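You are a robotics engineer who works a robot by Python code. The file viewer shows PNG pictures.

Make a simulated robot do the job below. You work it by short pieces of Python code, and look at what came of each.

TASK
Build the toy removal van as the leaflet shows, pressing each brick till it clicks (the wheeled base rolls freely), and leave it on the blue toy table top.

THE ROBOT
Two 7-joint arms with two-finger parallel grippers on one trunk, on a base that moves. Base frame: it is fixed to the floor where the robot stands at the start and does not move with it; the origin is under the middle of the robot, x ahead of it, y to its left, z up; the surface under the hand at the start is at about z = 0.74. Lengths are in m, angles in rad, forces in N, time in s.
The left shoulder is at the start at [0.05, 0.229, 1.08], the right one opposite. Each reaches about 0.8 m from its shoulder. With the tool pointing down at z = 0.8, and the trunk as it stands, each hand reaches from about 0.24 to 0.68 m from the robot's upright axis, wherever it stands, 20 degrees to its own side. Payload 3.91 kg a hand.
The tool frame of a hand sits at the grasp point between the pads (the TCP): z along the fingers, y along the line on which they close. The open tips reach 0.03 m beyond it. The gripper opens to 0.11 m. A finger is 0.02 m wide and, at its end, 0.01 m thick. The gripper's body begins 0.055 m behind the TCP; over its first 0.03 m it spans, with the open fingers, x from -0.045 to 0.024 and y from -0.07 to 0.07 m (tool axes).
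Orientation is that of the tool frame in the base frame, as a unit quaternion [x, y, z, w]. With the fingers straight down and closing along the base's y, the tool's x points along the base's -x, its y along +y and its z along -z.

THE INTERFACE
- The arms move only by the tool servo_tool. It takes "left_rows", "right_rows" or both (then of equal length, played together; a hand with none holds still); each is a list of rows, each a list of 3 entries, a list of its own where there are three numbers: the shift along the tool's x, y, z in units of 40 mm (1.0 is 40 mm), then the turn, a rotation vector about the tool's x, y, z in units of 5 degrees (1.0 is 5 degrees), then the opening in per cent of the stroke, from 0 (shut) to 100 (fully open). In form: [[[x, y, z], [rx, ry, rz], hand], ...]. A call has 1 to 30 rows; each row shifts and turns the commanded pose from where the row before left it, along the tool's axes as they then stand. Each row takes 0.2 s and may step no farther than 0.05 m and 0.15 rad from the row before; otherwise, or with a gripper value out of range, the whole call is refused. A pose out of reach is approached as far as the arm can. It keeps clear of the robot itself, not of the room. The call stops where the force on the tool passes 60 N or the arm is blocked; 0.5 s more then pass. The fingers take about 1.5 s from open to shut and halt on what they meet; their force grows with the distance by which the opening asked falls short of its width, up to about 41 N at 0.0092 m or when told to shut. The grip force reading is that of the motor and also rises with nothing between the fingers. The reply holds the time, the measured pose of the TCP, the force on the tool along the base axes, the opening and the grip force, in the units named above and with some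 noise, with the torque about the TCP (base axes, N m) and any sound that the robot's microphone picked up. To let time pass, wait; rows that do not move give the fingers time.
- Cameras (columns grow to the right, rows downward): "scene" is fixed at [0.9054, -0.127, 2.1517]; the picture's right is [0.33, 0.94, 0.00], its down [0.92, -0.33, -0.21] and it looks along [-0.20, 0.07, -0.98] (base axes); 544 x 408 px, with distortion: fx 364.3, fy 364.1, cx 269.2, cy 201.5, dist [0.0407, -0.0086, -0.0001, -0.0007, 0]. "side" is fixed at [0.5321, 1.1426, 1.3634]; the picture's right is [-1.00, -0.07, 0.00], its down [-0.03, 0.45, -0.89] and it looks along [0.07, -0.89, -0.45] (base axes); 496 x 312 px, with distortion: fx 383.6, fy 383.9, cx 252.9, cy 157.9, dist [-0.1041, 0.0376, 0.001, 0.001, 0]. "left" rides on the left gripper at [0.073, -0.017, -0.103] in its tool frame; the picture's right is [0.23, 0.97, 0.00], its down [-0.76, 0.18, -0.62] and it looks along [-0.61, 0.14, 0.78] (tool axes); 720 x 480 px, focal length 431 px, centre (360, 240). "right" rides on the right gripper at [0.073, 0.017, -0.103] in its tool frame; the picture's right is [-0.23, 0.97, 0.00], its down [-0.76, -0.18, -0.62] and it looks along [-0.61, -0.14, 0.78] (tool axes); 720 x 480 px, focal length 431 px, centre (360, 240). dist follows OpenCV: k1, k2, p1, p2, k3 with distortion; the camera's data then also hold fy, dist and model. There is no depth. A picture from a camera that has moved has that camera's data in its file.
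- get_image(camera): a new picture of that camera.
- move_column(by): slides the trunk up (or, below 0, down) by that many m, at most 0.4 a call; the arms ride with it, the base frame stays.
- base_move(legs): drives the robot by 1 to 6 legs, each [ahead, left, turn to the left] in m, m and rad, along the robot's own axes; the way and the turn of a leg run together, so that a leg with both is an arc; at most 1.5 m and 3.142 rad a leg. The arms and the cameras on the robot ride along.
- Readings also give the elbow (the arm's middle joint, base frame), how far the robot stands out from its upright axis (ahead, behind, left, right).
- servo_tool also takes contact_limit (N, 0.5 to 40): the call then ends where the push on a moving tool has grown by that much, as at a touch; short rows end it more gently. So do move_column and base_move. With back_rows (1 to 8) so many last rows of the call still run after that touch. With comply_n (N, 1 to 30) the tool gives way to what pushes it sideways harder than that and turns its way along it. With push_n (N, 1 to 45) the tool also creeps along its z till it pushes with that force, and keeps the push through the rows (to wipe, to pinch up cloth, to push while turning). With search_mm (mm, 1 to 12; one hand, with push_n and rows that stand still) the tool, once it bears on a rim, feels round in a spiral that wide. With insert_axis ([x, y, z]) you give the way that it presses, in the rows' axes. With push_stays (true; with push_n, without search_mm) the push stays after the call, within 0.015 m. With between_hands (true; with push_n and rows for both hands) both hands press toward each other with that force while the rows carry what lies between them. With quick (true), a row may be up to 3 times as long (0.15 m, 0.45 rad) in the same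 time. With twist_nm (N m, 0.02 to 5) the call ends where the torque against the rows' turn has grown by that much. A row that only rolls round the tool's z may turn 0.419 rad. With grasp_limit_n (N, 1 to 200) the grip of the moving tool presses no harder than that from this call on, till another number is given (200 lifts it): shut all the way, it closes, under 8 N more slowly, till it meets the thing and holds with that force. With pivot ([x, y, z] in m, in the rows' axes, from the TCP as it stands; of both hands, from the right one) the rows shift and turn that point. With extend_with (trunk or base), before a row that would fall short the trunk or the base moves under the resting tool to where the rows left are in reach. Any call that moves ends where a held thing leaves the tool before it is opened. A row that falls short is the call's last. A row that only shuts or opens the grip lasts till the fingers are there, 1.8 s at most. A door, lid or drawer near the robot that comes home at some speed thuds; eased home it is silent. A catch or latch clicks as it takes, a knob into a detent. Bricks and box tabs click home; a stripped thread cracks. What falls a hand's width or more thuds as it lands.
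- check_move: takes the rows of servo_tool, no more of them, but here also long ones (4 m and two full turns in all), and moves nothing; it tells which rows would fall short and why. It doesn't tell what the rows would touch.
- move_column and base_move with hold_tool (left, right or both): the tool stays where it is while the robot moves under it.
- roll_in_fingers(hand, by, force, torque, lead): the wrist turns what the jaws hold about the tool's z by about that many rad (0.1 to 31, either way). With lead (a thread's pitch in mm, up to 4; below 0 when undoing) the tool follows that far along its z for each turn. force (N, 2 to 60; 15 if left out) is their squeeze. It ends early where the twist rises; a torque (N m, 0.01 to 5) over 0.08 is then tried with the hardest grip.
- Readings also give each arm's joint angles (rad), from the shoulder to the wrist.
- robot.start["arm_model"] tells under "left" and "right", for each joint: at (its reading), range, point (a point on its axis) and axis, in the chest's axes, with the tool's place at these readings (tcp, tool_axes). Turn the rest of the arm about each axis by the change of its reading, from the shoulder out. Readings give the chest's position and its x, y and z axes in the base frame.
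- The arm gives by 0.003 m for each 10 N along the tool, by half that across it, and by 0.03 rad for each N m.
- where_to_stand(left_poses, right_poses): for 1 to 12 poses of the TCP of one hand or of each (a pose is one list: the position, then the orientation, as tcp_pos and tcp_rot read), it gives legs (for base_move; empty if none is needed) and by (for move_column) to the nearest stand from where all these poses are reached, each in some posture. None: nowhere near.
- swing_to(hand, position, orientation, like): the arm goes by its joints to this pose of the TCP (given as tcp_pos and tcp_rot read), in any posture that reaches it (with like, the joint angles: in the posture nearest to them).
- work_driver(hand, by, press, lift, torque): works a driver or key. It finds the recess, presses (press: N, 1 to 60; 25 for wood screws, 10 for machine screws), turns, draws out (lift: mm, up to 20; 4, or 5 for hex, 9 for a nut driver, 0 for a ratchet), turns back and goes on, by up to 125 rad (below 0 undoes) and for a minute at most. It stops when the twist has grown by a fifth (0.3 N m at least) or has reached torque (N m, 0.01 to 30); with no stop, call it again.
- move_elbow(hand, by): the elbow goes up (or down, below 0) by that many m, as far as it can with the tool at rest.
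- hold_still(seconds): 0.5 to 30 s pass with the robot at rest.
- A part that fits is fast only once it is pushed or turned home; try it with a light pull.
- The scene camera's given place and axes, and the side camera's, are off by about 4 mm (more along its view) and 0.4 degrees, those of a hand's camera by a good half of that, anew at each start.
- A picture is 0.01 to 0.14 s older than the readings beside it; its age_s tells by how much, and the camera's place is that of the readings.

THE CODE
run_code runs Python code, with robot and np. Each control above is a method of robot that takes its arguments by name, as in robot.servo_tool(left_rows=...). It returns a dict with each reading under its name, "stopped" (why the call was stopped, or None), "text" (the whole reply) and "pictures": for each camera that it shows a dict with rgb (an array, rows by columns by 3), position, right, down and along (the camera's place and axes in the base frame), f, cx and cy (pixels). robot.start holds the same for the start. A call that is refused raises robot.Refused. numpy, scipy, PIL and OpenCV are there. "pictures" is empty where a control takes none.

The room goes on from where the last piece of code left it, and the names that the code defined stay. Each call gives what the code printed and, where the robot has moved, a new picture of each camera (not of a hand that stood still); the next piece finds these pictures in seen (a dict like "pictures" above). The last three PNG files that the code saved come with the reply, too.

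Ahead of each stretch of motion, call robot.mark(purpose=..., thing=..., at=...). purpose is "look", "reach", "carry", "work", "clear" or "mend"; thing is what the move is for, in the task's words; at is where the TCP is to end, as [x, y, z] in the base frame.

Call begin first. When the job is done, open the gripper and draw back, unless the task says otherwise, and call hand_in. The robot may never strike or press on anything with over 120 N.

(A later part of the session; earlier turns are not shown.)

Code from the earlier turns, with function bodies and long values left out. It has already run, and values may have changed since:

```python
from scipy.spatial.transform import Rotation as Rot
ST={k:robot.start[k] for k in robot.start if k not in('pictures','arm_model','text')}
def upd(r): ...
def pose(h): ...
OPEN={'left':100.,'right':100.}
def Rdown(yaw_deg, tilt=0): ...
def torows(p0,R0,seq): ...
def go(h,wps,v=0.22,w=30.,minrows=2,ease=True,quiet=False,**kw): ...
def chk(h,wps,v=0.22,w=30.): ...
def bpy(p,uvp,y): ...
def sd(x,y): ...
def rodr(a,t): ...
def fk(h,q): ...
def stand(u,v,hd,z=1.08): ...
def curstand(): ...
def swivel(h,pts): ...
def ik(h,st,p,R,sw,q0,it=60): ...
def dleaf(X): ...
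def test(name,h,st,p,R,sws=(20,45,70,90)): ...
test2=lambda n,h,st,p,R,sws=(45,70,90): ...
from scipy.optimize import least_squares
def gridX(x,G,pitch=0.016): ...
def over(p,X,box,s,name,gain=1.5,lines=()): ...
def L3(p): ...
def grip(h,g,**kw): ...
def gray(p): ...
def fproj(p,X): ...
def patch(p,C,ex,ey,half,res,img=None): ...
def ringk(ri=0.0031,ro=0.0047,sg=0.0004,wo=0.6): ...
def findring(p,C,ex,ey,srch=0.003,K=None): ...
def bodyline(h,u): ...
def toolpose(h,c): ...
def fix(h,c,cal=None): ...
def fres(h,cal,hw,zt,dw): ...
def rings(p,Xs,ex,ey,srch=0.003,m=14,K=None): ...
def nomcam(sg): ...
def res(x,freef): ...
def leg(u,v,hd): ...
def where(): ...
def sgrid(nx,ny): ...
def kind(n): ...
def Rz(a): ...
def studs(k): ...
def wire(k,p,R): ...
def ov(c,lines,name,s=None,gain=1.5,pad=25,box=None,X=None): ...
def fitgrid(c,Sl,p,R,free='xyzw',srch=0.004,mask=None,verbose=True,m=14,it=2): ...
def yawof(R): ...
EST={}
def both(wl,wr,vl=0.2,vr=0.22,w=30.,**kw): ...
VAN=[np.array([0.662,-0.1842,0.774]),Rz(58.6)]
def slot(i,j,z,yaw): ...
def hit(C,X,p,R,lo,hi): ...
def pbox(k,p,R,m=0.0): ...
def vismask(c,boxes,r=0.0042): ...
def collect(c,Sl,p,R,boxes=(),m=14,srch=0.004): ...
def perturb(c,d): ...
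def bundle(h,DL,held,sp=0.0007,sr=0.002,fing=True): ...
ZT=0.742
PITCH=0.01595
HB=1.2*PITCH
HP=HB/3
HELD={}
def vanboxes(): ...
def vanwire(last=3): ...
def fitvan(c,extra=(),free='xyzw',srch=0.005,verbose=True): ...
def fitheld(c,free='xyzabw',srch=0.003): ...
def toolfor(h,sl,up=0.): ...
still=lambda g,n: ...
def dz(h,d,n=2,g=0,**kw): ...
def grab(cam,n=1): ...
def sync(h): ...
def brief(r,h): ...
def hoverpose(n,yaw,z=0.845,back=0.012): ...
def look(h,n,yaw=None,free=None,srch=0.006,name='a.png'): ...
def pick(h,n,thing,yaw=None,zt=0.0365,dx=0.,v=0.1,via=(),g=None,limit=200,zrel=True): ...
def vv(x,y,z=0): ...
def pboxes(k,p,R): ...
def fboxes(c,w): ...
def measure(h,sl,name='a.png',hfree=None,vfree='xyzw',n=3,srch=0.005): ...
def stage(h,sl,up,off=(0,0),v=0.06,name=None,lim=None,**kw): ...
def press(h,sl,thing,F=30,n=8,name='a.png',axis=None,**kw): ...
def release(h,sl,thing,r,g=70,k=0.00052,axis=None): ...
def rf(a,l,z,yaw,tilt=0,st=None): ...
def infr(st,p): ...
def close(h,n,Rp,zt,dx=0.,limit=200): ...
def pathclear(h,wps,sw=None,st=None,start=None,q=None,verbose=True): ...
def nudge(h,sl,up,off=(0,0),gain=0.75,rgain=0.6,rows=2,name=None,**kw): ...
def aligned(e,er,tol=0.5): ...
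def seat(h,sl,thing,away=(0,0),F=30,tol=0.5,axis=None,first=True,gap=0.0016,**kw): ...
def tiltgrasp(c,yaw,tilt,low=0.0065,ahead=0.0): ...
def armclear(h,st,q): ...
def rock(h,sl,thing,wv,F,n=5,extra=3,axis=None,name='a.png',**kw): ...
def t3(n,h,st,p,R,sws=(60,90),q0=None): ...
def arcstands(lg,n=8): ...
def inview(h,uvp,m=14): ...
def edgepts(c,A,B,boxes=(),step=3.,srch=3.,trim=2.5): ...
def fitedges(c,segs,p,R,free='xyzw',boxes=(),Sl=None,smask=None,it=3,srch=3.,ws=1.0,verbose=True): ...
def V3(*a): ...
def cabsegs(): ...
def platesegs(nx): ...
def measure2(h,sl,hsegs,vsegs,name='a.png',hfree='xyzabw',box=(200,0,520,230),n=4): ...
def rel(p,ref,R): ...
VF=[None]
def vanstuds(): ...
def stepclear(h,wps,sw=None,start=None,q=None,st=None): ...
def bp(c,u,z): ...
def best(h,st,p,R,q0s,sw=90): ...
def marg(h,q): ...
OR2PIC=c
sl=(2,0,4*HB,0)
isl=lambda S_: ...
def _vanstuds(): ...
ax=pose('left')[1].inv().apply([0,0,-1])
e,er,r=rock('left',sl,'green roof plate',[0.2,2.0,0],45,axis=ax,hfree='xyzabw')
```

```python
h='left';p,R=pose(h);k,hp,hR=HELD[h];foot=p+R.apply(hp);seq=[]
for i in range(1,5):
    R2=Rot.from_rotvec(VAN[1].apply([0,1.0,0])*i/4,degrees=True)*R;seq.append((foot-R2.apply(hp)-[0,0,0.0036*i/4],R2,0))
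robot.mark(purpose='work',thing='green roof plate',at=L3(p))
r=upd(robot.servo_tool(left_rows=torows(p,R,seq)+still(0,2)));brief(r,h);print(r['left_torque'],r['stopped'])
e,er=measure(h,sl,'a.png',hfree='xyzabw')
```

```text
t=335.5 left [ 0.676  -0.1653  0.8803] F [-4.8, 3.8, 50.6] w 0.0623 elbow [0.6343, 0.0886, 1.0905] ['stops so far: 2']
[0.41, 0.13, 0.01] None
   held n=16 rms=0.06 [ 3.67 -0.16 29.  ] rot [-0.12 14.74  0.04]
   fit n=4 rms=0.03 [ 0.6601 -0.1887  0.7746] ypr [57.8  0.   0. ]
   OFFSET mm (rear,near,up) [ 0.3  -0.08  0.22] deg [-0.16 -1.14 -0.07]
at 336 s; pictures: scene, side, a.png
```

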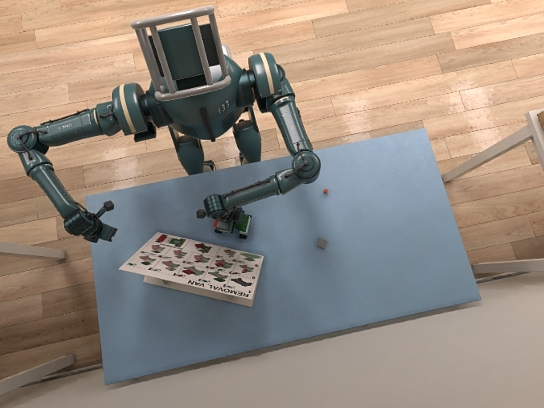

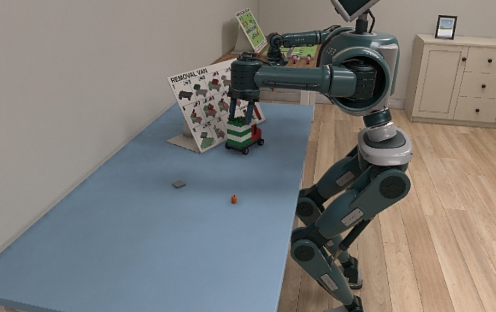

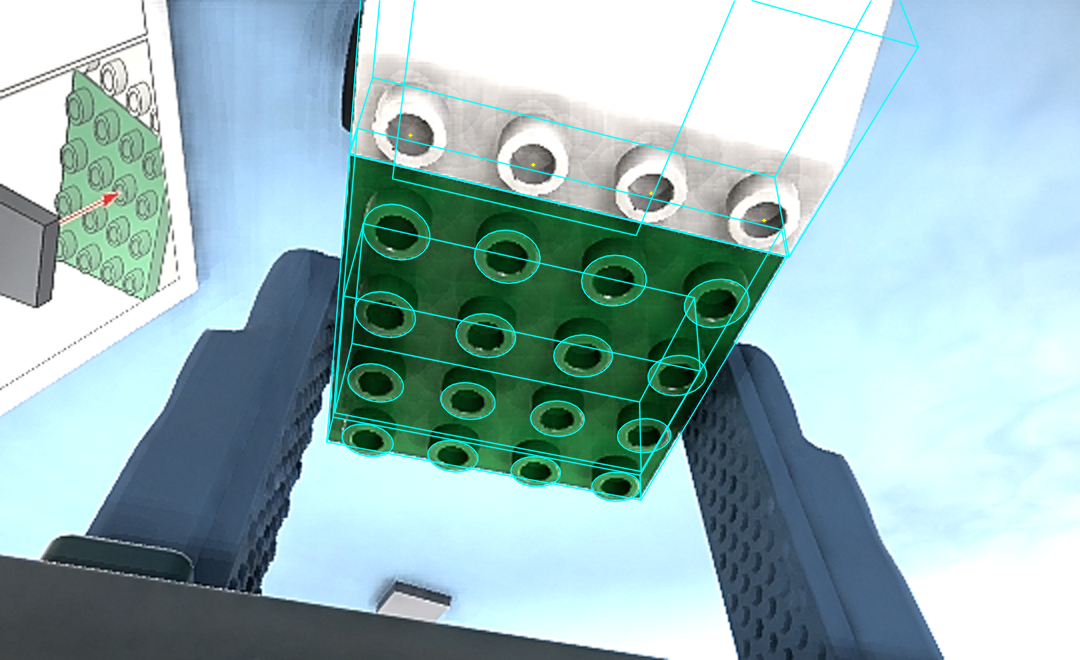

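```python
p,R=release('left',sl,'green roof plate',r,g=70,k=0.00042)
c=fix('left',grab('left',4));VF[0]=isl;fitvan(c,fboxes(c,ST['left_width']));VF[0]=None
sp,sR=slot(*sl);pp,RR,rms,n=fitgrid(c,studs('p44'),sp+[0,0,0.0005],sR,'xyzabw',0.003)
print('plate',(VAN[1].inv().apply(pp-sp)*1e3).round(2),VAN[1].inv().apply((RR*sR.inv()).as_rotvec(degrees=True)).round(2))
ST['left_tcp_pos'],ST['left_tcp_rot']=c['tool'][0],c['tool'][1].as_quat();p,R=pose('left')
vy=yawof(VAN[1]);tg=slot(2.9,0,4*HB,0)[0]+[0,0,0.0455]
wl=[(p+[0,0,0.02]+vv(0.004,0),Rdown(vy,12),70),(tg+[0,0,0.004],Rdown(vy,3),48),(tg,Rdown(vy),35)]
print(chk('left',wl))
```

```text
t=336.4 left [ 0.6789 -0.1624  0.8797] F [-1.2, 0.1, 3.8] w 0.0627 elbow [0.6338, 0.0915, 1.0888] ['stops so far: 2']
 t=337.1 left [ 0.6786 -0.1623  0.8786] F [-0.1, -0.7, -0.1] w 0.0764 elbow [0.6323, 0.0932, 1.0868] ['stops so far: 2']
   fit n=4 rms=0.03 [ 0.6619 -0.1881  0.775 ] ypr [57.97  0.    0.  ]
   fit n=16 rms=0.06 [ 0.679  -0.1608  0.8518] ypr [57.92 -1.17 -0.12]
plate [ 0.31 -0.02  0.28] [-0.12 -1.17 -0.04]
every row is in reach
at 337 s; pictures: scene, left, side
```

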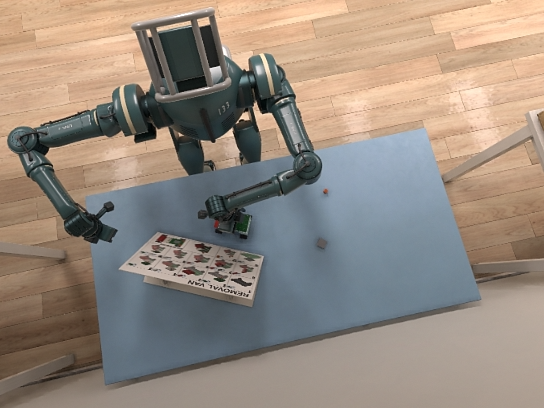

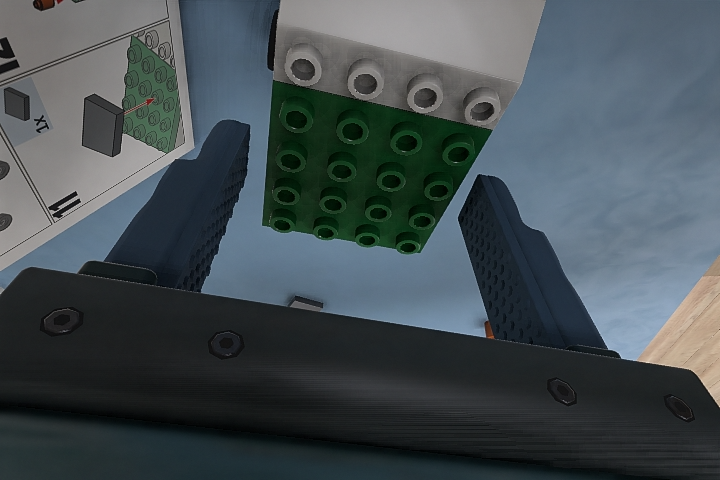

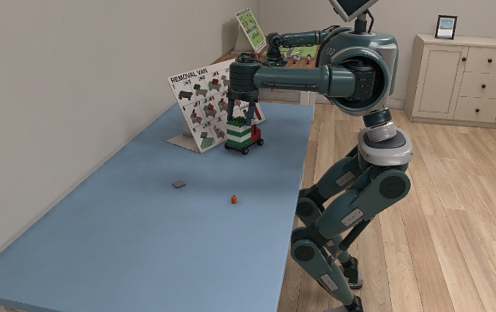

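```python
robot.mark(purpose='work',thing='green roof plate',at=L3(tg-[0,0,0.006]))
r=go('left',wl,v=0.045,w=22,quiet=True);brief(r,'left')
c=fix('left',grab('left',3));pt,Rt=c['tool']
def platefit(c,name=None):
    fb=fboxes(c,ST['left_width']);VF[0]=isl;fitvan(c,fb,verbose=False);VF[0]=None
    sp,sR=slot(2,0,4*HB,0);pp,RR,rms,n=fitgrid(c,studs('p44'),sp+[0,0,0.0003],sR,'xyzabw',0.003,mask=vismask(c,fb))
    print('plate',(VAN[1].inv().apply(pp-sp)*1e3).round(2),VAN[1].inv().apply((RR*sR.inv()).as_rotvec(degrees=True)).round(2))
    pt,Rt=c['tool'];print('tcp in van mm',(VAN[1].inv().apply(pt-VAN[0]-[0,0,4*HB])*1e3).round(1),'tool rot',VAN[1].inv().apply((Rt*Rdown(vy).inv()).as_rotvec(degrees=True)).round(2))
    if name: ov(c,wire('p44',pp,RR),name,box=(180,0,580,280),s=3,gain=1.6)
platefit(c,'a.png')
```

```text
t=338.6 left [ 0.6876 -0.1481  0.896 ] F [0.4, -0.1, 0.6] w 0.0382 elbow [0.6251, 0.144, 1.0765] ['stops so far: 2']
!! van fit poor 2 3.767769992722323e-08
   fit n=12 rms=0.04 [ 0.6784 -0.1611  0.8529] ypr [57.84 -0.76 -0.22]
plate [-0.26  0.28  1.42] [-0.22 -0.76 -0.13]
tcp in van mm [45.8  0.2 45.4] tool rot [ 0.   -0.18 -0.18]
at 339 s; pictures: scene, left, side, a.png
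```

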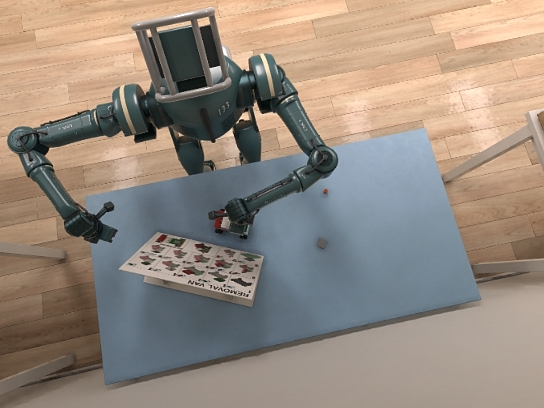

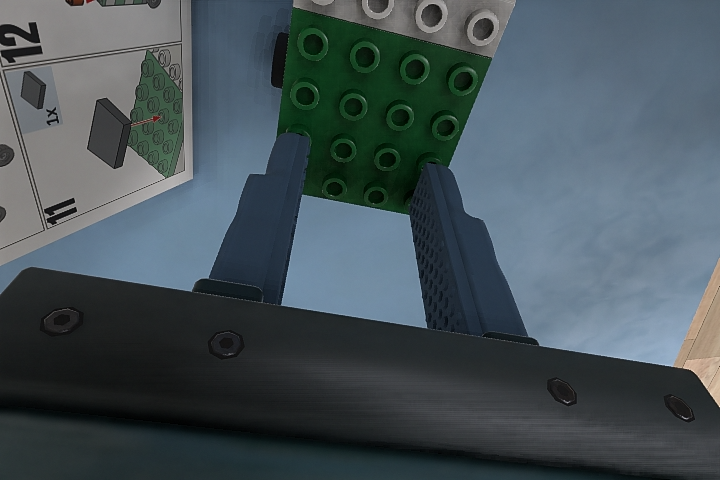

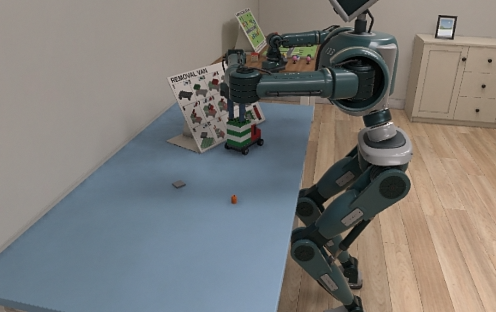

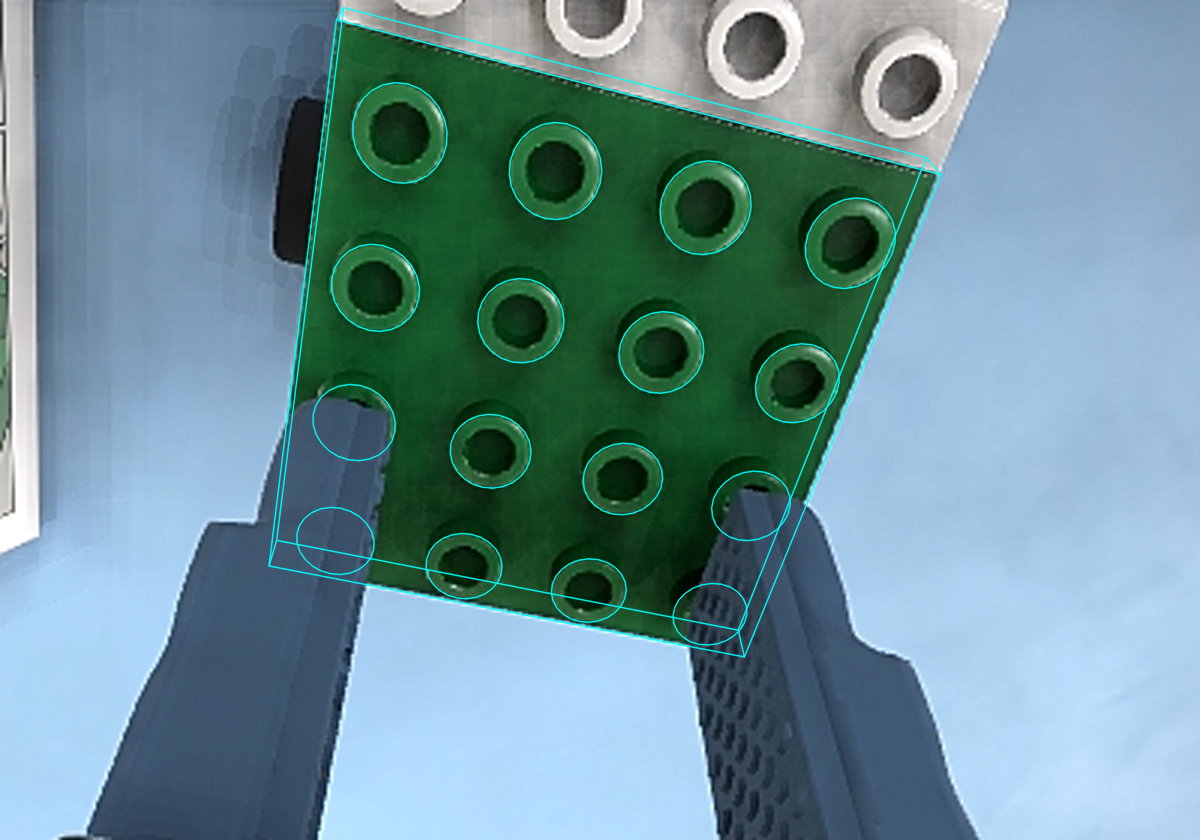

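```python
r=dz('left',-0.003,n=1,g=35)
r=upd(robot.servo_tool(left_rows=still(35,10),push_n=40));brief(r,'left');print(r['left_torque'],r['stopped'])
c=fix('left',grab('left',3));platefit(c,'a.png')
```

```text
t=341.4 left [ 0.6856 -0.1503  0.8892] F [-3.1, 2.0, 40.2] w 0.038 elbow [0.6266, 0.1448, 1.0715] ['stops so far: 2']
[0.19, 0.29, 0.03] None
!! van fit poor 2 3.159990785825581e-08
   fit n=12 rms=0.05 [ 0.6779 -0.162   0.8504] ypr [57.87  0.19 -0.37]
plate [-1.3   0.25 -1.09] [-0.37  0.19 -0.09]
tcp in van mm [44.6  0.6 36.9] tool rot [-0.29 -0.07 -0.1 ]
at 341 s; pictures: scene, left, side, a.png
```

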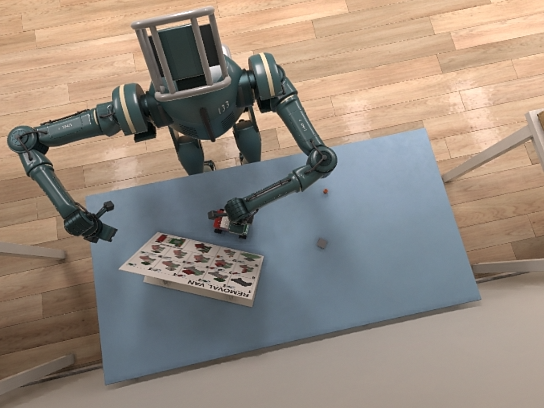

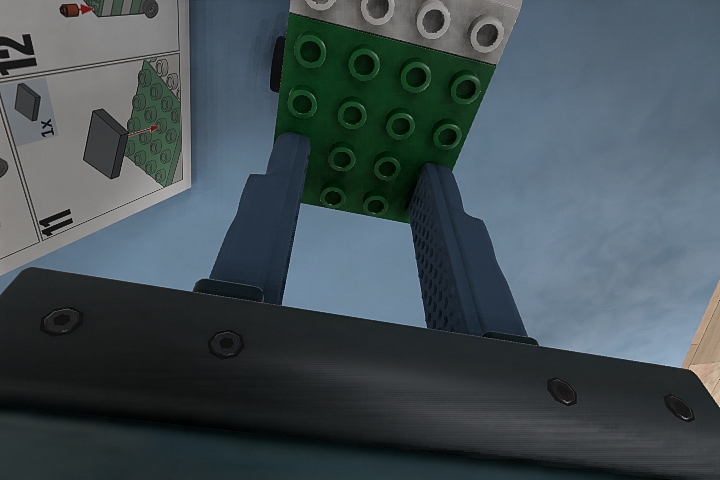

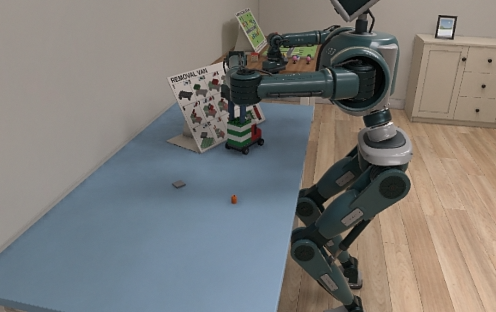

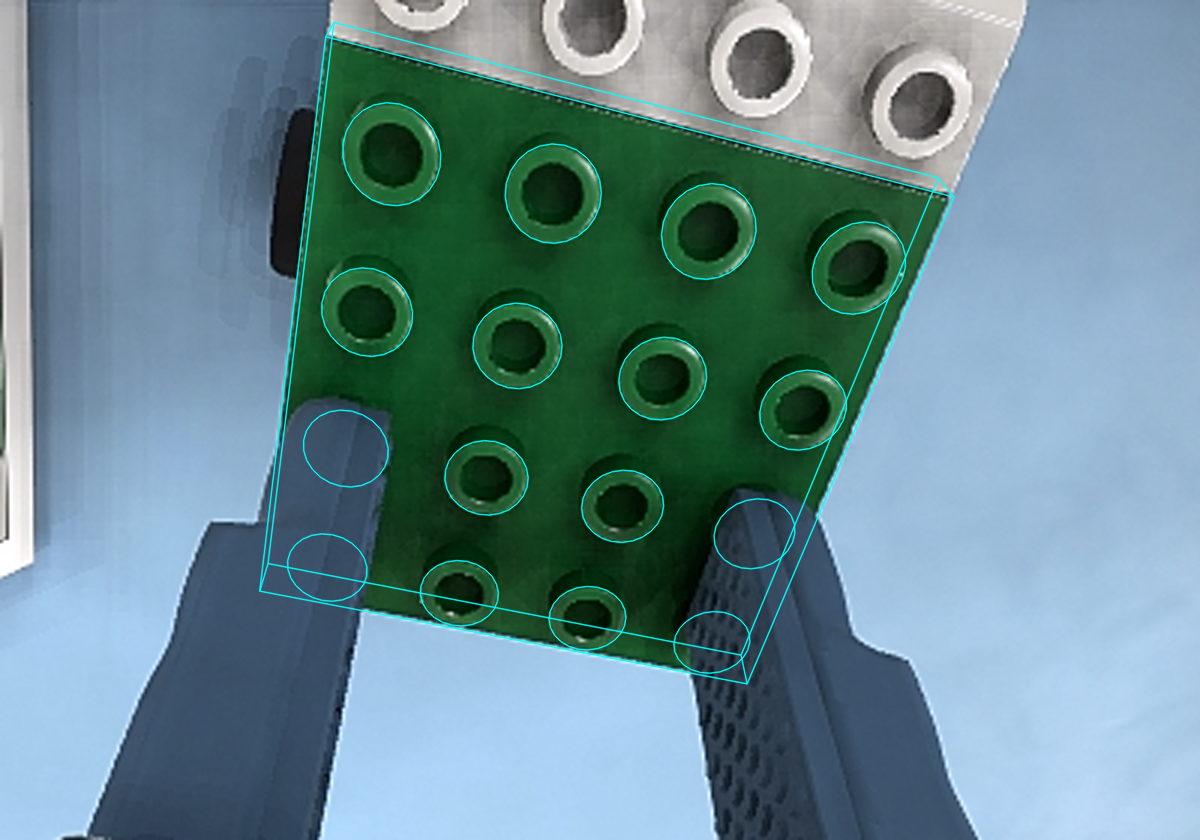

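```python
print(r['text'][-400:])
c=fix('left',grab('left',8))
from PIL import Image
ov(c,[],'a.png',box=(270,0,530,110),s=6,gain=1.6)
sd=robot.get_image(camera='side');im=sd['pictures']['side']['rgb'] if 'pictures' in sd else sd['rgb']
Image.fromarray(im[105:165,210:275]).resize((1040,960),Image.BICUBIC).save('b.png')
```

```text
-1.578, 1.538, -2.07]
right_elbow: [0.2774, -0.6824, 1.0812]
left joints allow a turn about the tool's z of: [5.411, -0.524]
trunk travel left (down, up): [-0.297, 0.206]
robot x, y, heading: [0.2552, -0.139, -0.074]
stands out: [0.49, 0.295, 0.365, 0.598]
chest position: [0.2516, -0.1379, 1.0791]
chest axes: [[0.997, -0.0777, 0.0032], [0.0777, 0.997, 0.0], [-0.0032, 0.0002, 1.0]]
stops so far: 2
at 341 s; pictures: a.png, b.png
```

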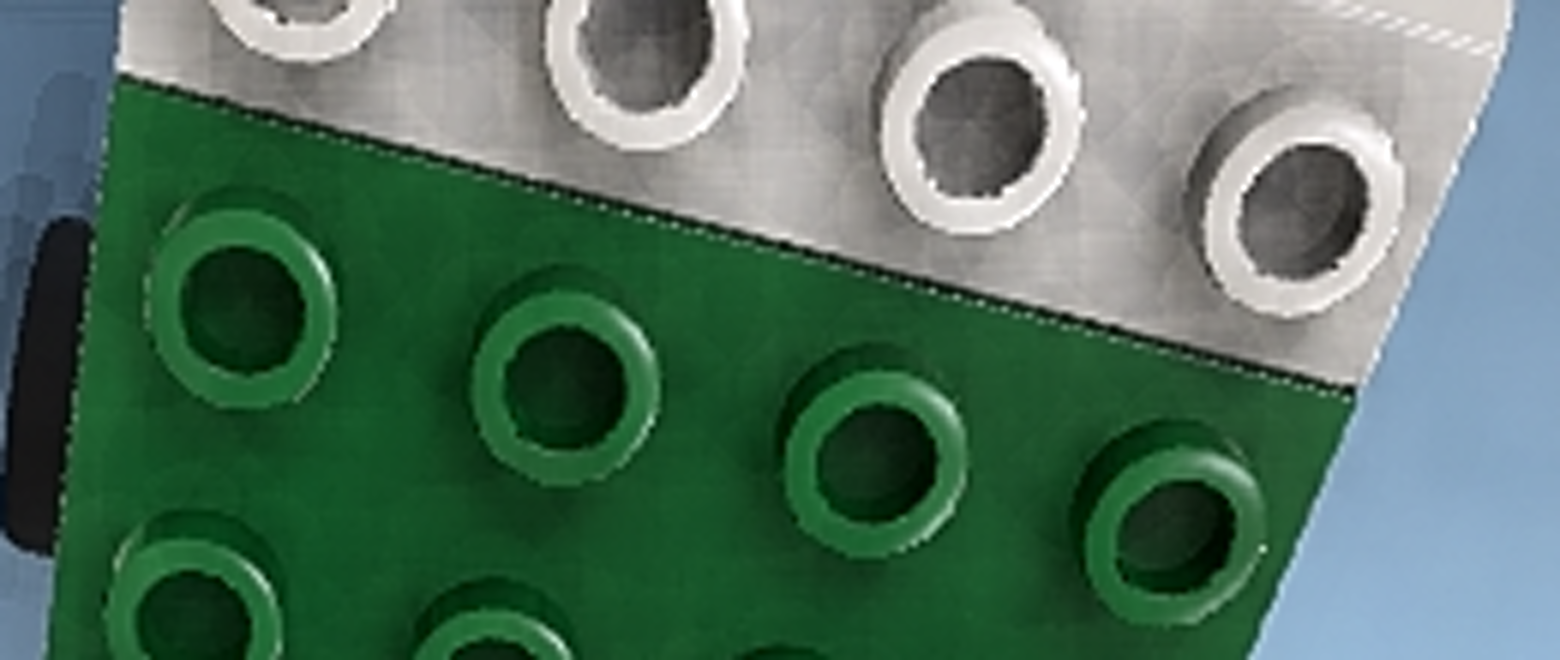

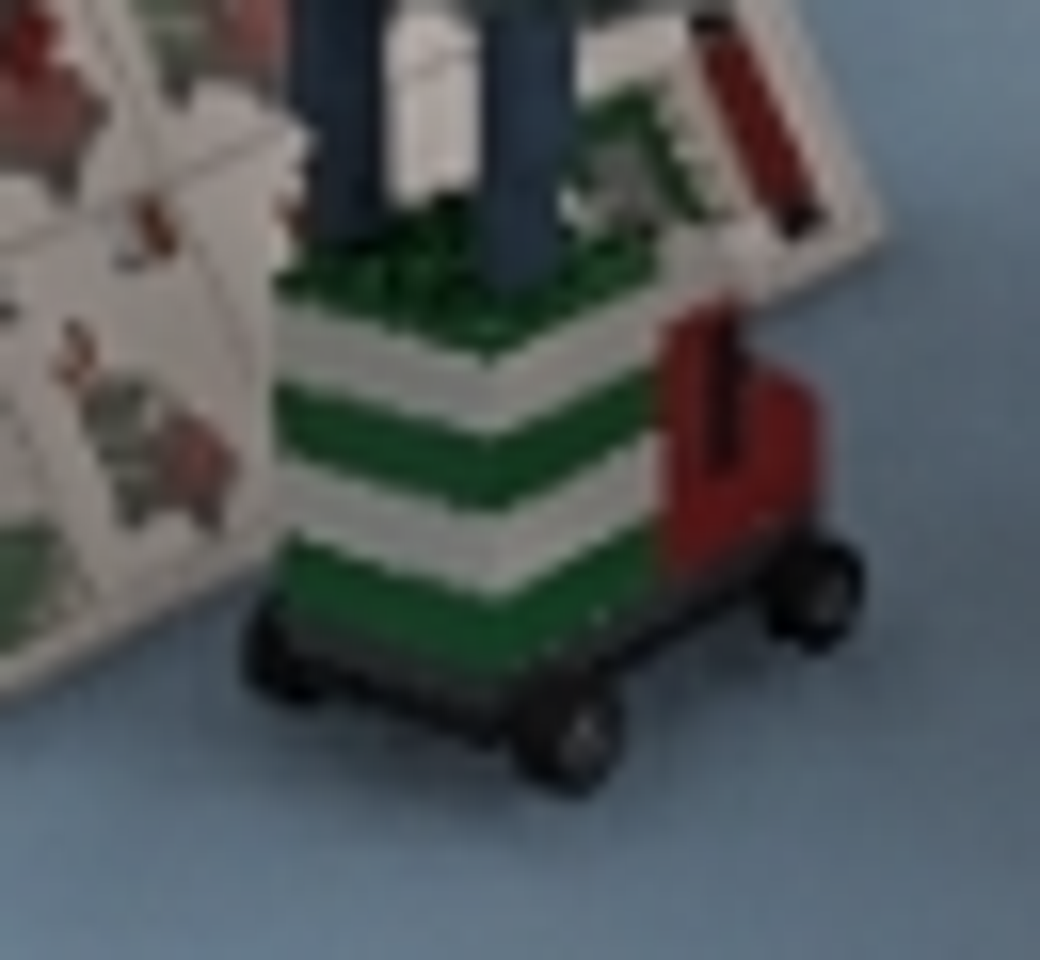

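```python
pt,Rt=c['tool']
def inplate(pt_,Rt_,u,pp,ypr):
    # back-project pixel u of a camera at tool pose (pt_,Rt_) into the plate's frame, at wheel-centre depth
    Rp=Rot.from_euler('ZYX',ypr,degrees=True)
    def f(x):
        Xw=pp+Rp.apply([x[0],x[1],-0.094]);Xn=pt+Rt.apply(Rt_.inv().apply(Xw-pt_))
        return fproj(c,Xn[None])[0]-u
    return (least_squares(f,[0.02,-0.04],x_scale=0.001).x*1e3).round(2)
O=VAN[0]+[0,0,4*HB]
b=inplate(O+vv(0.0458,0.0002,0.0454),Rot.from_rotvec(VAN[1].apply([0,-0.18,-0.18]),degrees=True)*Rdown(vy),np.array([180+290/3,262/3]),np.array([0.6784,-0.1611,0.8529]),[57.84,-0.76,-0.22])
a=inplate(O+vv(0.0446,0.0006,0.0369),Rot.from_rotvec(VAN[1].apply([-0.29,-0.07,-0.1]),degrees=True)*Rdown(vy),np.array([180+287/3,277/3]),np.array([0.6779,-0.162,0.8504]),[57.87,0.19,-0.37])
print(b,a)
fb=fboxes(c,ST['left_width']);sp,sR=slot(2,0,4*HB,0);pp,RR,rms,n=fitgrid(c,studs('p44'),sp,sR,'xyzabw',0.003,mask=vismask(c,fb))
s0=pp+RR.apply([-3*PITCH,0,HP-HB]);p2,R2,rms,n=fitgrid(c,studs('slope'),s0,RR,'xyz',0.002,m=7);print('slope in plate frame',(RR.inv().apply(p2-s0)*1e3).round(2))
SIDE_LOADED=np.mean([robot.get_image(camera='side')['pictures']['side']['rgb'].astype(float) for _ in range(6)],0)
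```

```text
[ 30.31 -43.33] [ 32.25 -42.96]
   fit n=12 rms=0.05 [ 0.6779 -0.162   0.8504] ypr [57.87  0.19 -0.36]
   fit n=2 rms=0.03 [ 0.6526 -0.2025  0.8378] ypr [57.87  0.19 -0.36]
slope in plate frame [ 0.18 -0.05 -0.01]
at 341 s; pictures: none, as the robot has not moved
```

```python
print(repr(robot.get_image(camera='side')['text']))
r=upd(robot.servo_tool(left_rows=[[[0,0,0.0014/0.04],[0,0,0],35.]]*4+still(35,3)));brief(r,'left');print(r['left_torque'],r['stopped'])
c=fix('left',grab('left',4));fb=fboxes(c,ST['left_width']);pp,RR,rms,n=fitgrid(c,studs('p44'),pp,RR,'xyzabw',0.003,mask=vismask(c,fb))
s0=pp+RR.apply([-3*PITCH,0,HP-HB]);p2,R2,rms,n=fitgrid(c,studs('slope'),s0,RR,'xyz',0.002,m=7);print('slope in plate frame',(RR.inv().apply(p2-s0)*1e3).round(2))
```

```text
'taken'
 t=342.9 left [ 0.6857 -0.1503  0.8891] F [-3.8, 1.8, 49.7] w 0.038 elbow [0.6263, 0.1451, 1.0689] ['stops so far: 2']
[0.25, 0.4, 0.02] None
   fit n=12 rms=0.05 [ 0.678  -0.1621  0.8504] ypr [57.84  0.2  -0.34]
   fit n=2 rms=0.02 [ 0.6527 -0.2025  0.8379] ypr [57.84  0.2  -0.34]
slope in plate frame [ 0.15 -0.07  0.06]
at 343 s; pictures: scene, side
```

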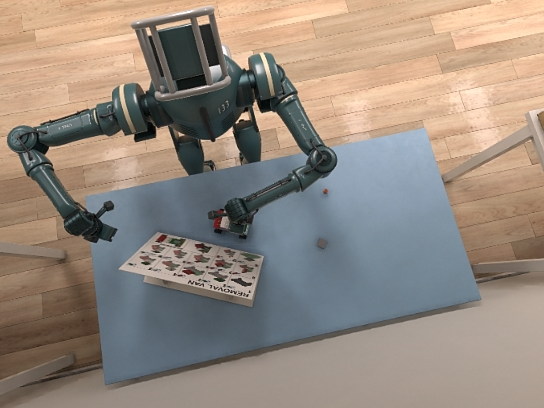

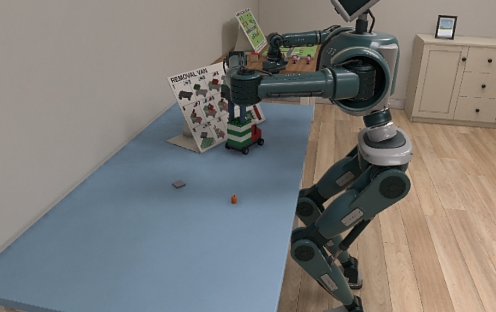

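```python
h='left';p,R=c['tool'];foot=p+R.apply([0,0,0.028]);seq=[]
for i in range(1,5):
    R2=Rot.from_rotvec(VAN[1].apply([1.7,0,0])*i/4,degrees=True)*R;seq.append((foot-R2.apply([0,0,0.028]),R2,35))
r=upd(robot.servo_tool(left_rows=torows(p,R,seq)+still(35,2)));brief(r,h);print(VAN[1].inv().apply(r['left_torque']).round(2),VAN[1].inv().apply(r['left_wrist_force']).round(1),r['stopped'])
def pfit():
    global pp,RR,c
    c=fix('left',grab('left',4));fb=fboxes(c,ST['left_width']);pp,RR,rms,n=fitgrid(c,studs('p44'),pp,RR,'xyzabw',0.004,mask=vismask(c,fb))
    s0=pp+RR.apply([-3*PITCH,0,HP-HB]);p2,R2,rms,n=fitgrid(c,studs('slope'),s0,RR,'xyz',0.002,m=7);print('slope in plate frame',(RR.inv().apply(p2-s0)*1e3).round(2))
    pt,Rt=c['tool'];print('tcp in plate',(RR.inv().apply(pt-pp)*1e3).round(1),'tool rot',VAN[1].inv().apply((Rt*Rdown(vy).inv()).as_rotvec(degrees=True)).round(2))
pfit()
```

```text
t=344.2 left [ 0.6863 -0.1492  0.8886] F [-6.0, 3.9, 48.8] w 0.038 elbow [0.6292, 0.14, 1.0668] ['heard: click', 'stops so far: 2']
[-0.09  0.01  0.09] [ 0.1  7.2 48.8] None
   fit n=12 rms=0.05 [ 0.6776 -0.1627  0.851 ] ypr [57.76  0.22  0.14]
   fit n=2 rms=0.03 [ 0.652  -0.203   0.8382] ypr [57.76  0.22  0.14]
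slope in plate frame [ 0.17  0.13 -0.26]
tcp in plate [13.8  0.1 38. ] tool rot [ 0.29 -0.06 -0.22]
at 344 s; pictures: scene, side
```

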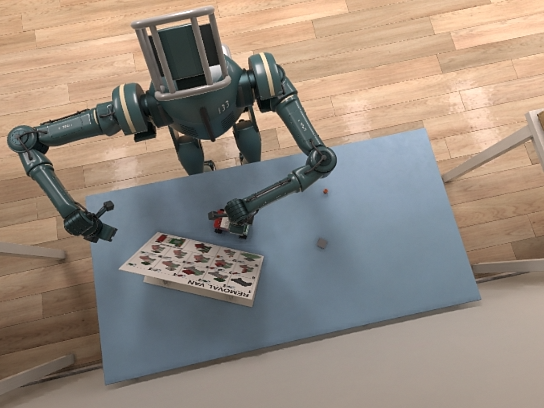

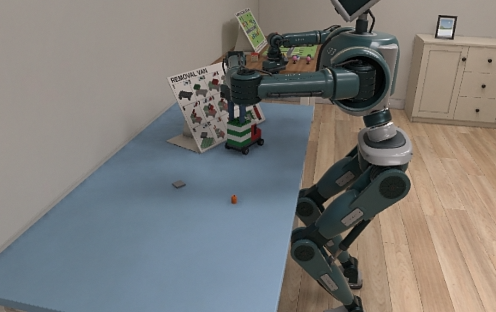

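```python
VAN[0]=pp-RR.apply([2*PITCH,0,4*HB]);VAN[1]=Rz(yawof(RR));print(VAN[0])
a_=PITCH-0.0001
TOP=[(np.array([sx*a_,-a_,HP]),np.array([sx*a_,a_,HP])) for sx in(1,-1)]+[(np.array([-a_,sy*a_,HP]),np.array([a_,sy*a_,HP])) for sy in(1,-1)]
Cs=np.array([bp(OR2PIC,np.array(u,float),ZT+HP) for u in([75,157],[108,149],[146,179],[112,187])]);print(Cs,Cs.mean(0),np.degrees(np.arctan2(*(Cs[1]-Cs[0])[1::-1])))
pT,RT=fitedges(OR2PIC,TOP,np.r_[Cs.mean(0)[:2],ZT],Rz(-43),'xyw',srch=2.5)
ov(OR2PIC,wire('tile',pT,RT),'a.png',pad=20,s=8)
EST['tile']=(pT,RT)
```

```text
[ 0.6603 -0.1899  0.7746]
[[0.8385 0.0907 0.7484]
 [0.8189 0.112  0.7484]
 [0.8404 0.1349 0.7484]
 [0.863  0.1119 0.7484]] [0.8402 0.1124 0.7484] 132.71168088666798
   edges n=51 studs=0 rms=0.17 [0.8414 0.1114 0.742 ] [-45.85   0.     0.  ]
at 344 s; pictures: a.png
```

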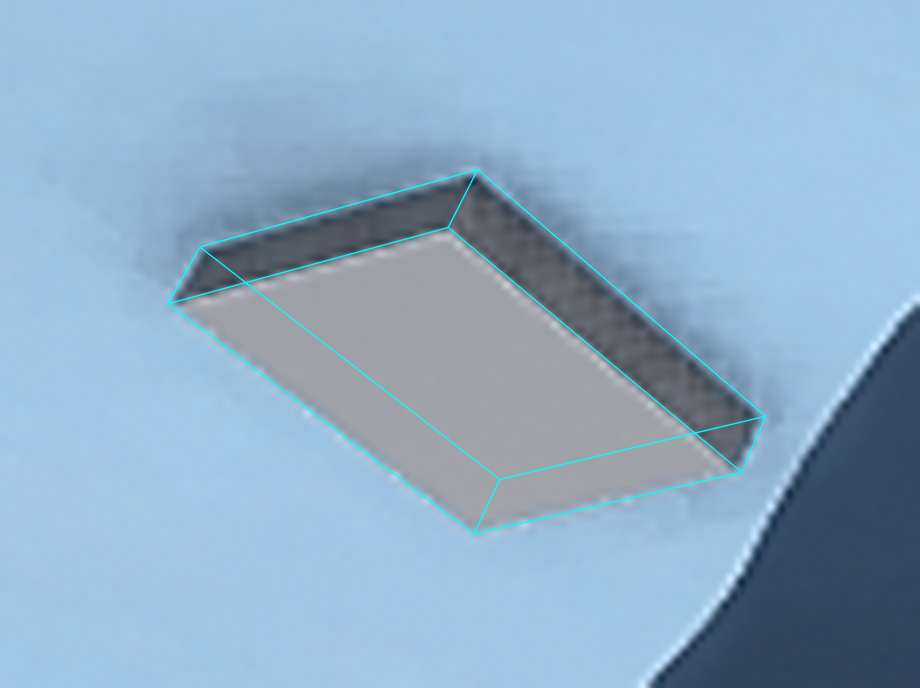

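```python
h='left';p,R=c['tool'];foot=p+R.apply([0,0,0.028]);seq=[]
robot.mark(purpose='clear',thing='green roof plate',at=L3(p+[0,0,0.02]))
for i in range(1,5):
    R2=Rot.from_rotvec(VAN[1].apply([-1.7,0,0])*min(i/3,1),degrees=True)*R;seq.append((foot-R2.apply([0,0,0.028])+[0,0,(0.007,0.015,0.023,0.036)[i-1]],R2,35))
r=upd(robot.servo_tool(left_rows=torows(p,R,seq)));brief(r,h);OPEN[h]=35
c=fix(h,grab(h,3));ST['left_tcp_pos'],ST['left_tcp_rot']=c['tool'][0],c['tool'][1].as_quat()
VF[0]=lambda S_:~isl(S_);fitvan(c,fboxes(c,ST['left_width']));VF[0]=None;ROOFPIC=c
p,R=pose(h);Rh=Rdown(-45.9);hov=np.r_[pT[:2],0.80]+Rh.apply([0.003,0,0])
wl=[(p+[0.012,0.035,0.015],Rdown(50),38),(np.array([0.79,0.05,0.87]),Rdown(-12),44),(hov+[0,0,0.02],Rdown(-43),44),(hov,Rh,44)]
m,_,_=pathclear(h,wl);t=chk(h,wl);print(t)
if 'every row' in t and m.min()>0.04 and abs(r['left_wrist_force'][2])<3:
    robot.mark(purpose='reach',thing='grey tile',at=L3(np.r_[pT[:2],0.775]))
    r=go(h,wl,v=0.18,w=38,quiet=True);brief(r,h)
    c=fix(h,grab(h,4));ST['left_tcp_pos'],ST['left_tcp_rot']=c['tool'][0],c['tool'][1].as_quat()
    fb=fboxes(c,ST['left_width']);pT,RT=fitedges(c,TOP,pT,RT,'xyw',fb,srch=9,it=4)
    ov(c,wire('tile',pT,RT),'a.png',pad=30,s=7)
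```

```text
t=345.8 left [ 0.6865 -0.1494  0.9004] F [0.4, 0.2, -0.6] w 0.0381 elbow [0.6314, 0.1438, 1.076] ['stops so far: 2']
   fit n=12 rms=0.06 [ 0.6624 -0.1888  0.7755] ypr [57.6  0.   0. ]
   leaflet clearance (upper,fore,wrist,hand) [0.393 0.211 0.155 0.098] ik err 0.0000 sw 93 
   qmin [ 1.35  0.38 -1.51  1.2   1.43 -1.65 -0.24] qmax [ 1.57  0.75 -1.48  1.72  1.59 -1.46  2.35]
every row is in reach
 t=350.1 left [0.8378 0.1158 0.7987] F [0.2, -0.3, -0.2] w 0.048 elbow [0.5781, 0.2599, 1.0387] ['stops so far: 2']
   edges n=97 studs=0 rms=0.23 [0.8441 0.1135 0.742 ] [-45.81   0.     0.  ]
at 350 s; pictures: scene, left, side, a.png
```

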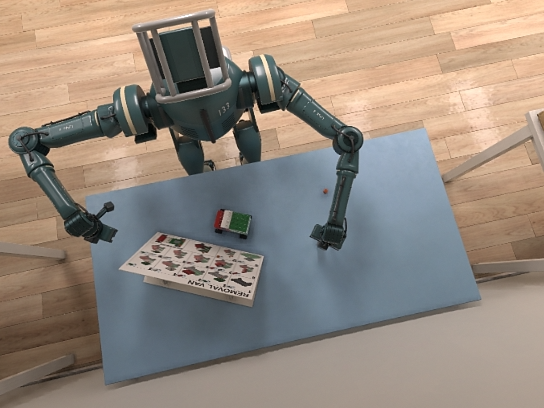

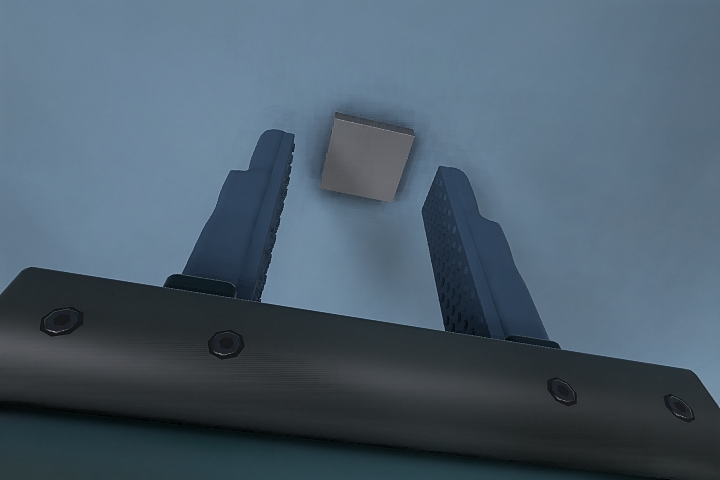

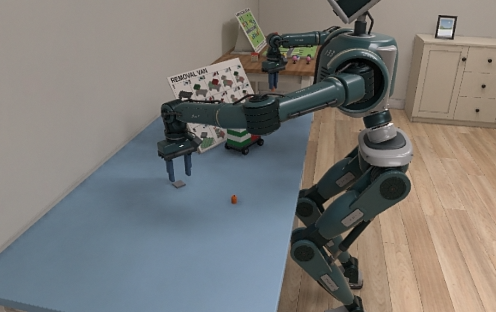

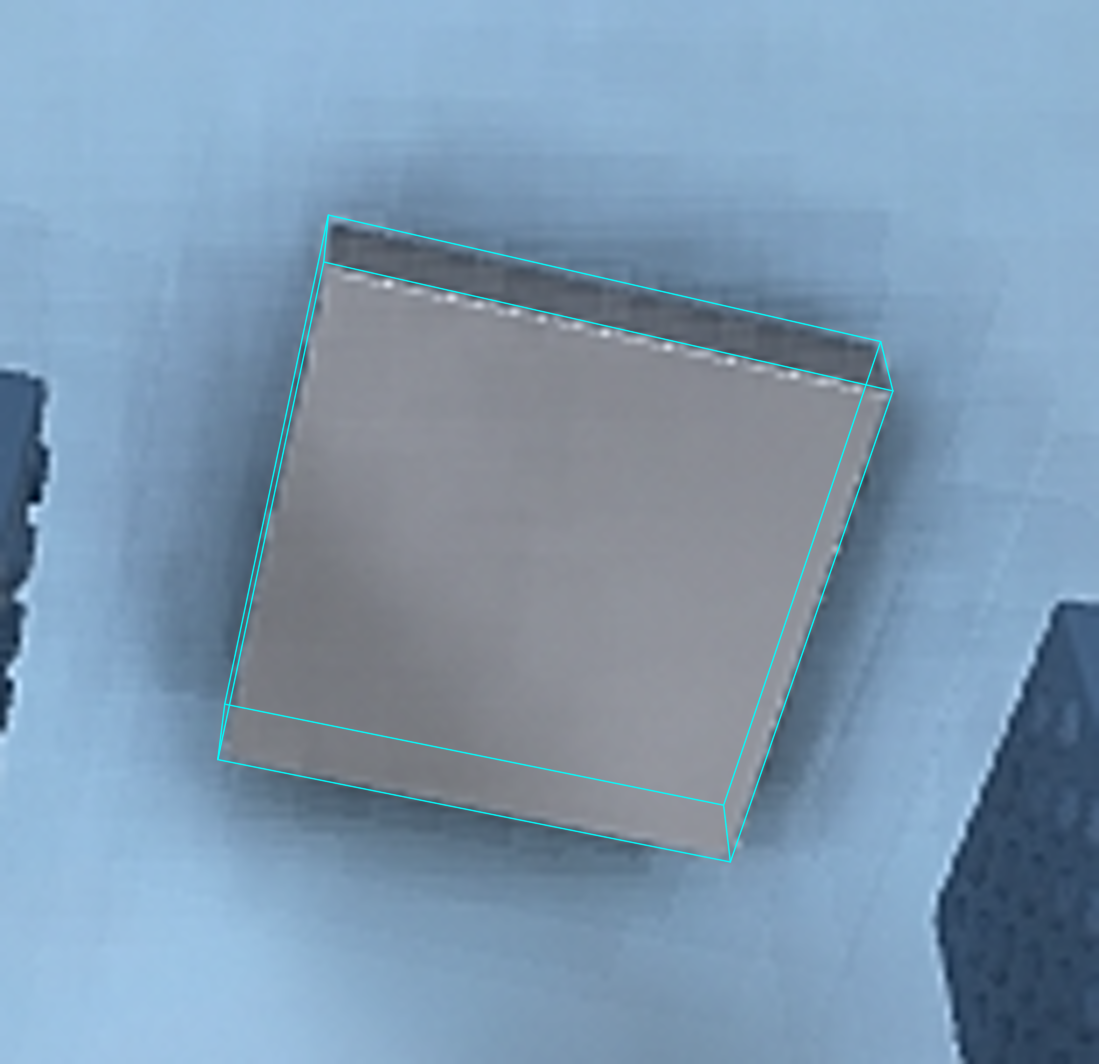

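```python
Rh=Rdown(yawof(RT));tg=np.r_[pT[:2],ZT+0.0315]
r=go(h,[(tg+[0,0,0.012],Rh,44),(tg,Rh,44)],v=0.05,quiet=True);brief(r,h)
if r['left_wrist_force'][2]<2:
    r=dz(h,-0.008,n=6,g=44,contact_limit=2.5);brief(r,h)
c=fix(h,grab(h,6));pt,Rt=c['tool'];ST['left_tcp_pos'],ST['left_tcp_rot']=pt,Rt.as_quat();TOUCHPIC=c
fb=fboxes(c,ST['left_width']);pT,RT=fitedges(c,TOP,pT,RT,'xyw',fb,srch=6,it=3)
pz,Rz_=fitedges(c,TOP,pT,RT,'xyzw',fb,srch=3,it=3)
print('tile in tool (free z)',(Rt.inv().apply(pz-pt)*1e3).round(2),'tool rot',(Rt*Rdown(yawof(RT)).inv()).as_rotvec(degrees=True).round(2))
ov(c,wire('tile',pz,Rz_),'a.png',pad=45,s=6)
```

```text
t=351.3 left [0.8445 0.1143 0.7723] F [-1.3, -0.1, -0.3] w 0.048 elbow [0.5837, 0.2475, 1.0253] ['stops so far: 2']
 t=352.9 left [0.8456 0.1134 0.7697] F [0.5, 0.7, 0.1] w 0.048 elbow [0.5819, 0.2469, 1.0221] ['stops so far: 2', "stopped in row 5 (left hand): the force on the tool changed by as much as was asked; the commanded pose now lies on the row's line, as far along as the tool got"]
   edges n=112 studs=0 rms=0.11 [0.8426 0.1139 0.742 ] [-45.91   0.     0.  ]
   edges n=112 studs=0 rms=0.10 [0.8428 0.1138 0.7416] [-45.92   0.     0.  ]
tile in tool (free z) [ 0.19 -0.47 28.8 ] tool rot [-0.25  0.03 -0.21]
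at 353 s; pictures: scene, left, side, a.png
```

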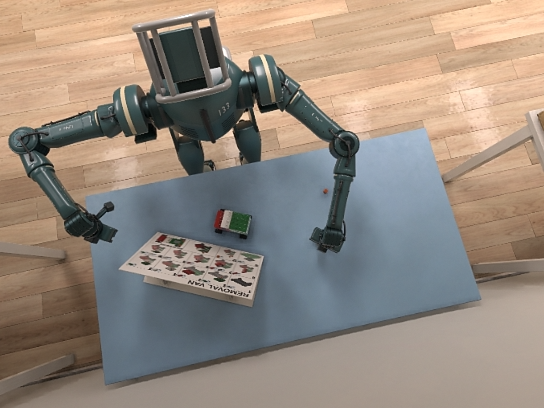

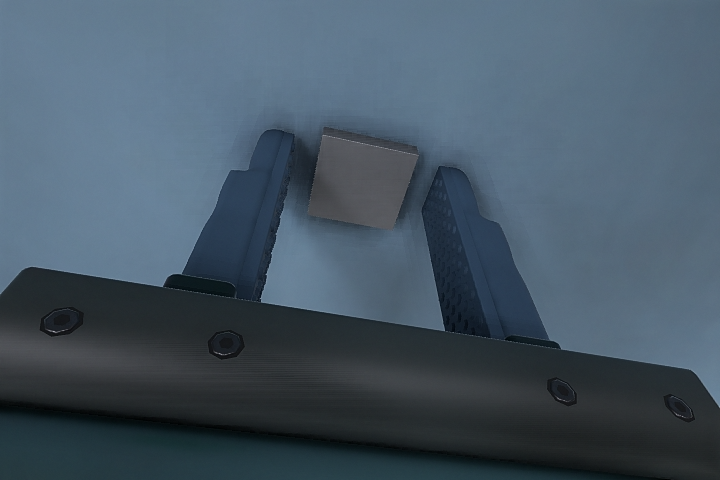

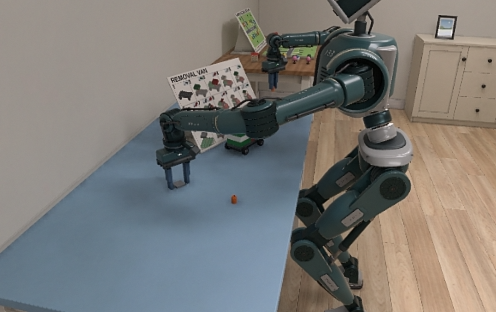

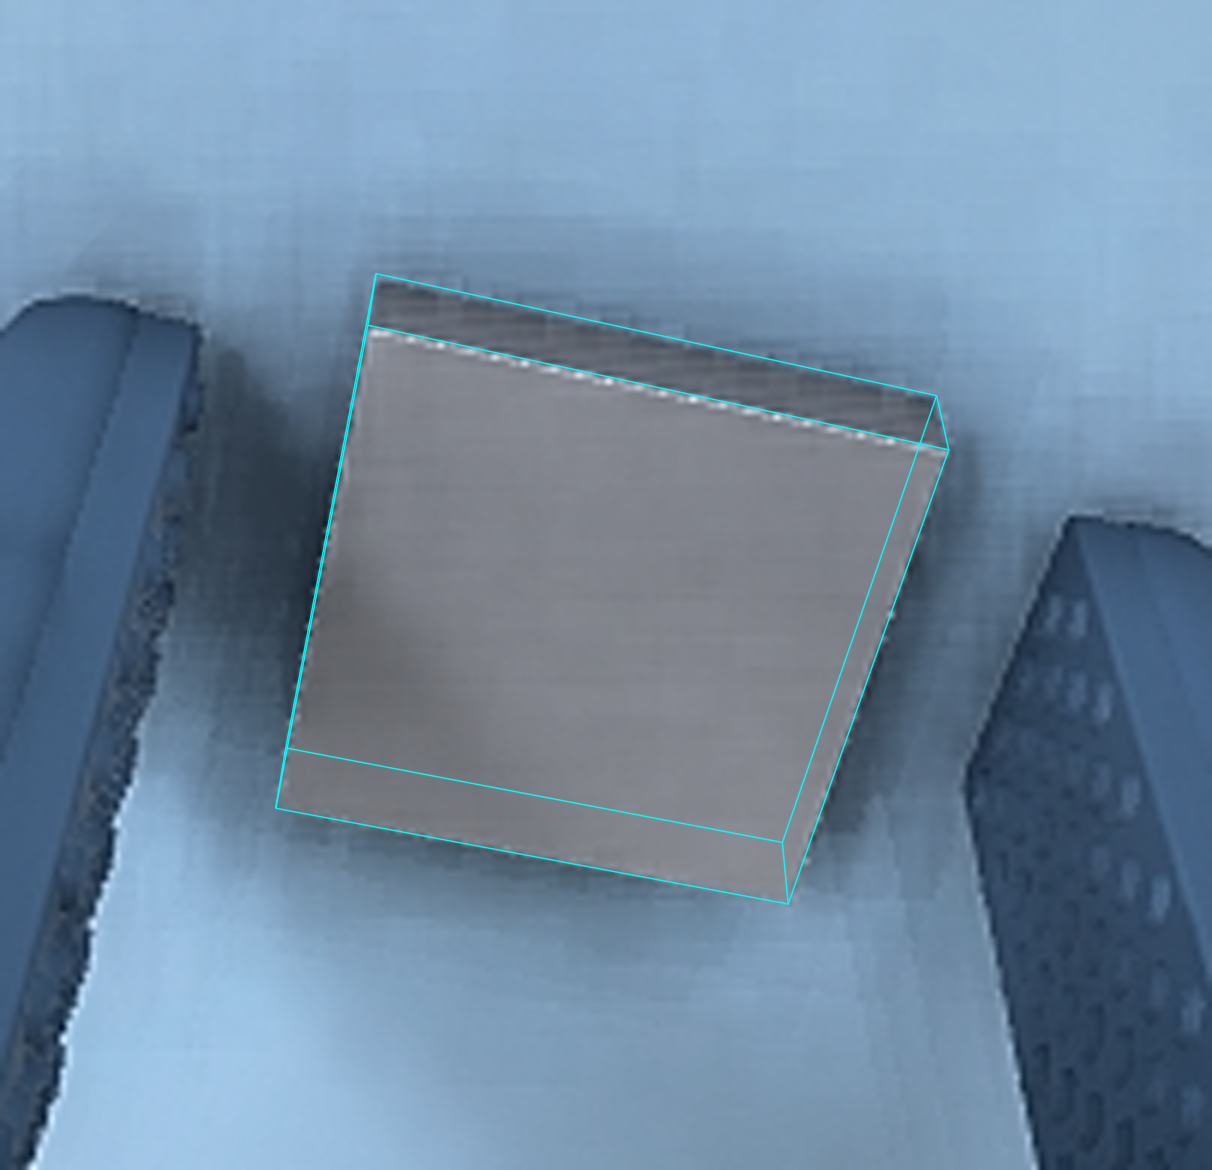

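```python
def tilefit(c,p0,R0,free='xyzw',srch=5):
    fb=fboxes(c,ST['left_width']);p1,R1=fitedges(c,TOP,p0,R0,'xyw',fb,srch=srch,it=2,verbose=False);p1,R1=fitedges(c,TOP,p1,R1,free,fb,srch=3,it=3)
    pt,Rt=c['tool'];print('   tile in tool',(Rt.inv().apply(p1-pt)*1e3).round(2),'rot',((Rt.inv()*R1)*Rdown(0)).as_rotvec(degrees=True).round(2));return p1,R1
r=dz(h,0.004,n=2,g=44);brief(r,h)
c=fix(h,grab(h,6));pt,Rt=c['tool'];ST['left_tcp_pos'],ST['left_tcp_rot']=pt,Rt.as_quat()
pz,Rz_=tilefit(c,pz,Rz_)
```

```text
t=353.8 left [0.8447 0.1135 0.775 ] F [-0.8, 0.3, -0.9] w 0.048 elbow [0.5822, 0.2458, 1.0221] ['stops so far: 2']
   edges n=109 studs=0 rms=0.08 [0.8436 0.114  0.7412] [-45.71   0.     0.  ]
   tile in tool [ 0.76 -0.08 32.5 ] rot [-0.31  0.16 -0.26]
at 354 s; pictures: scene, left, side
```

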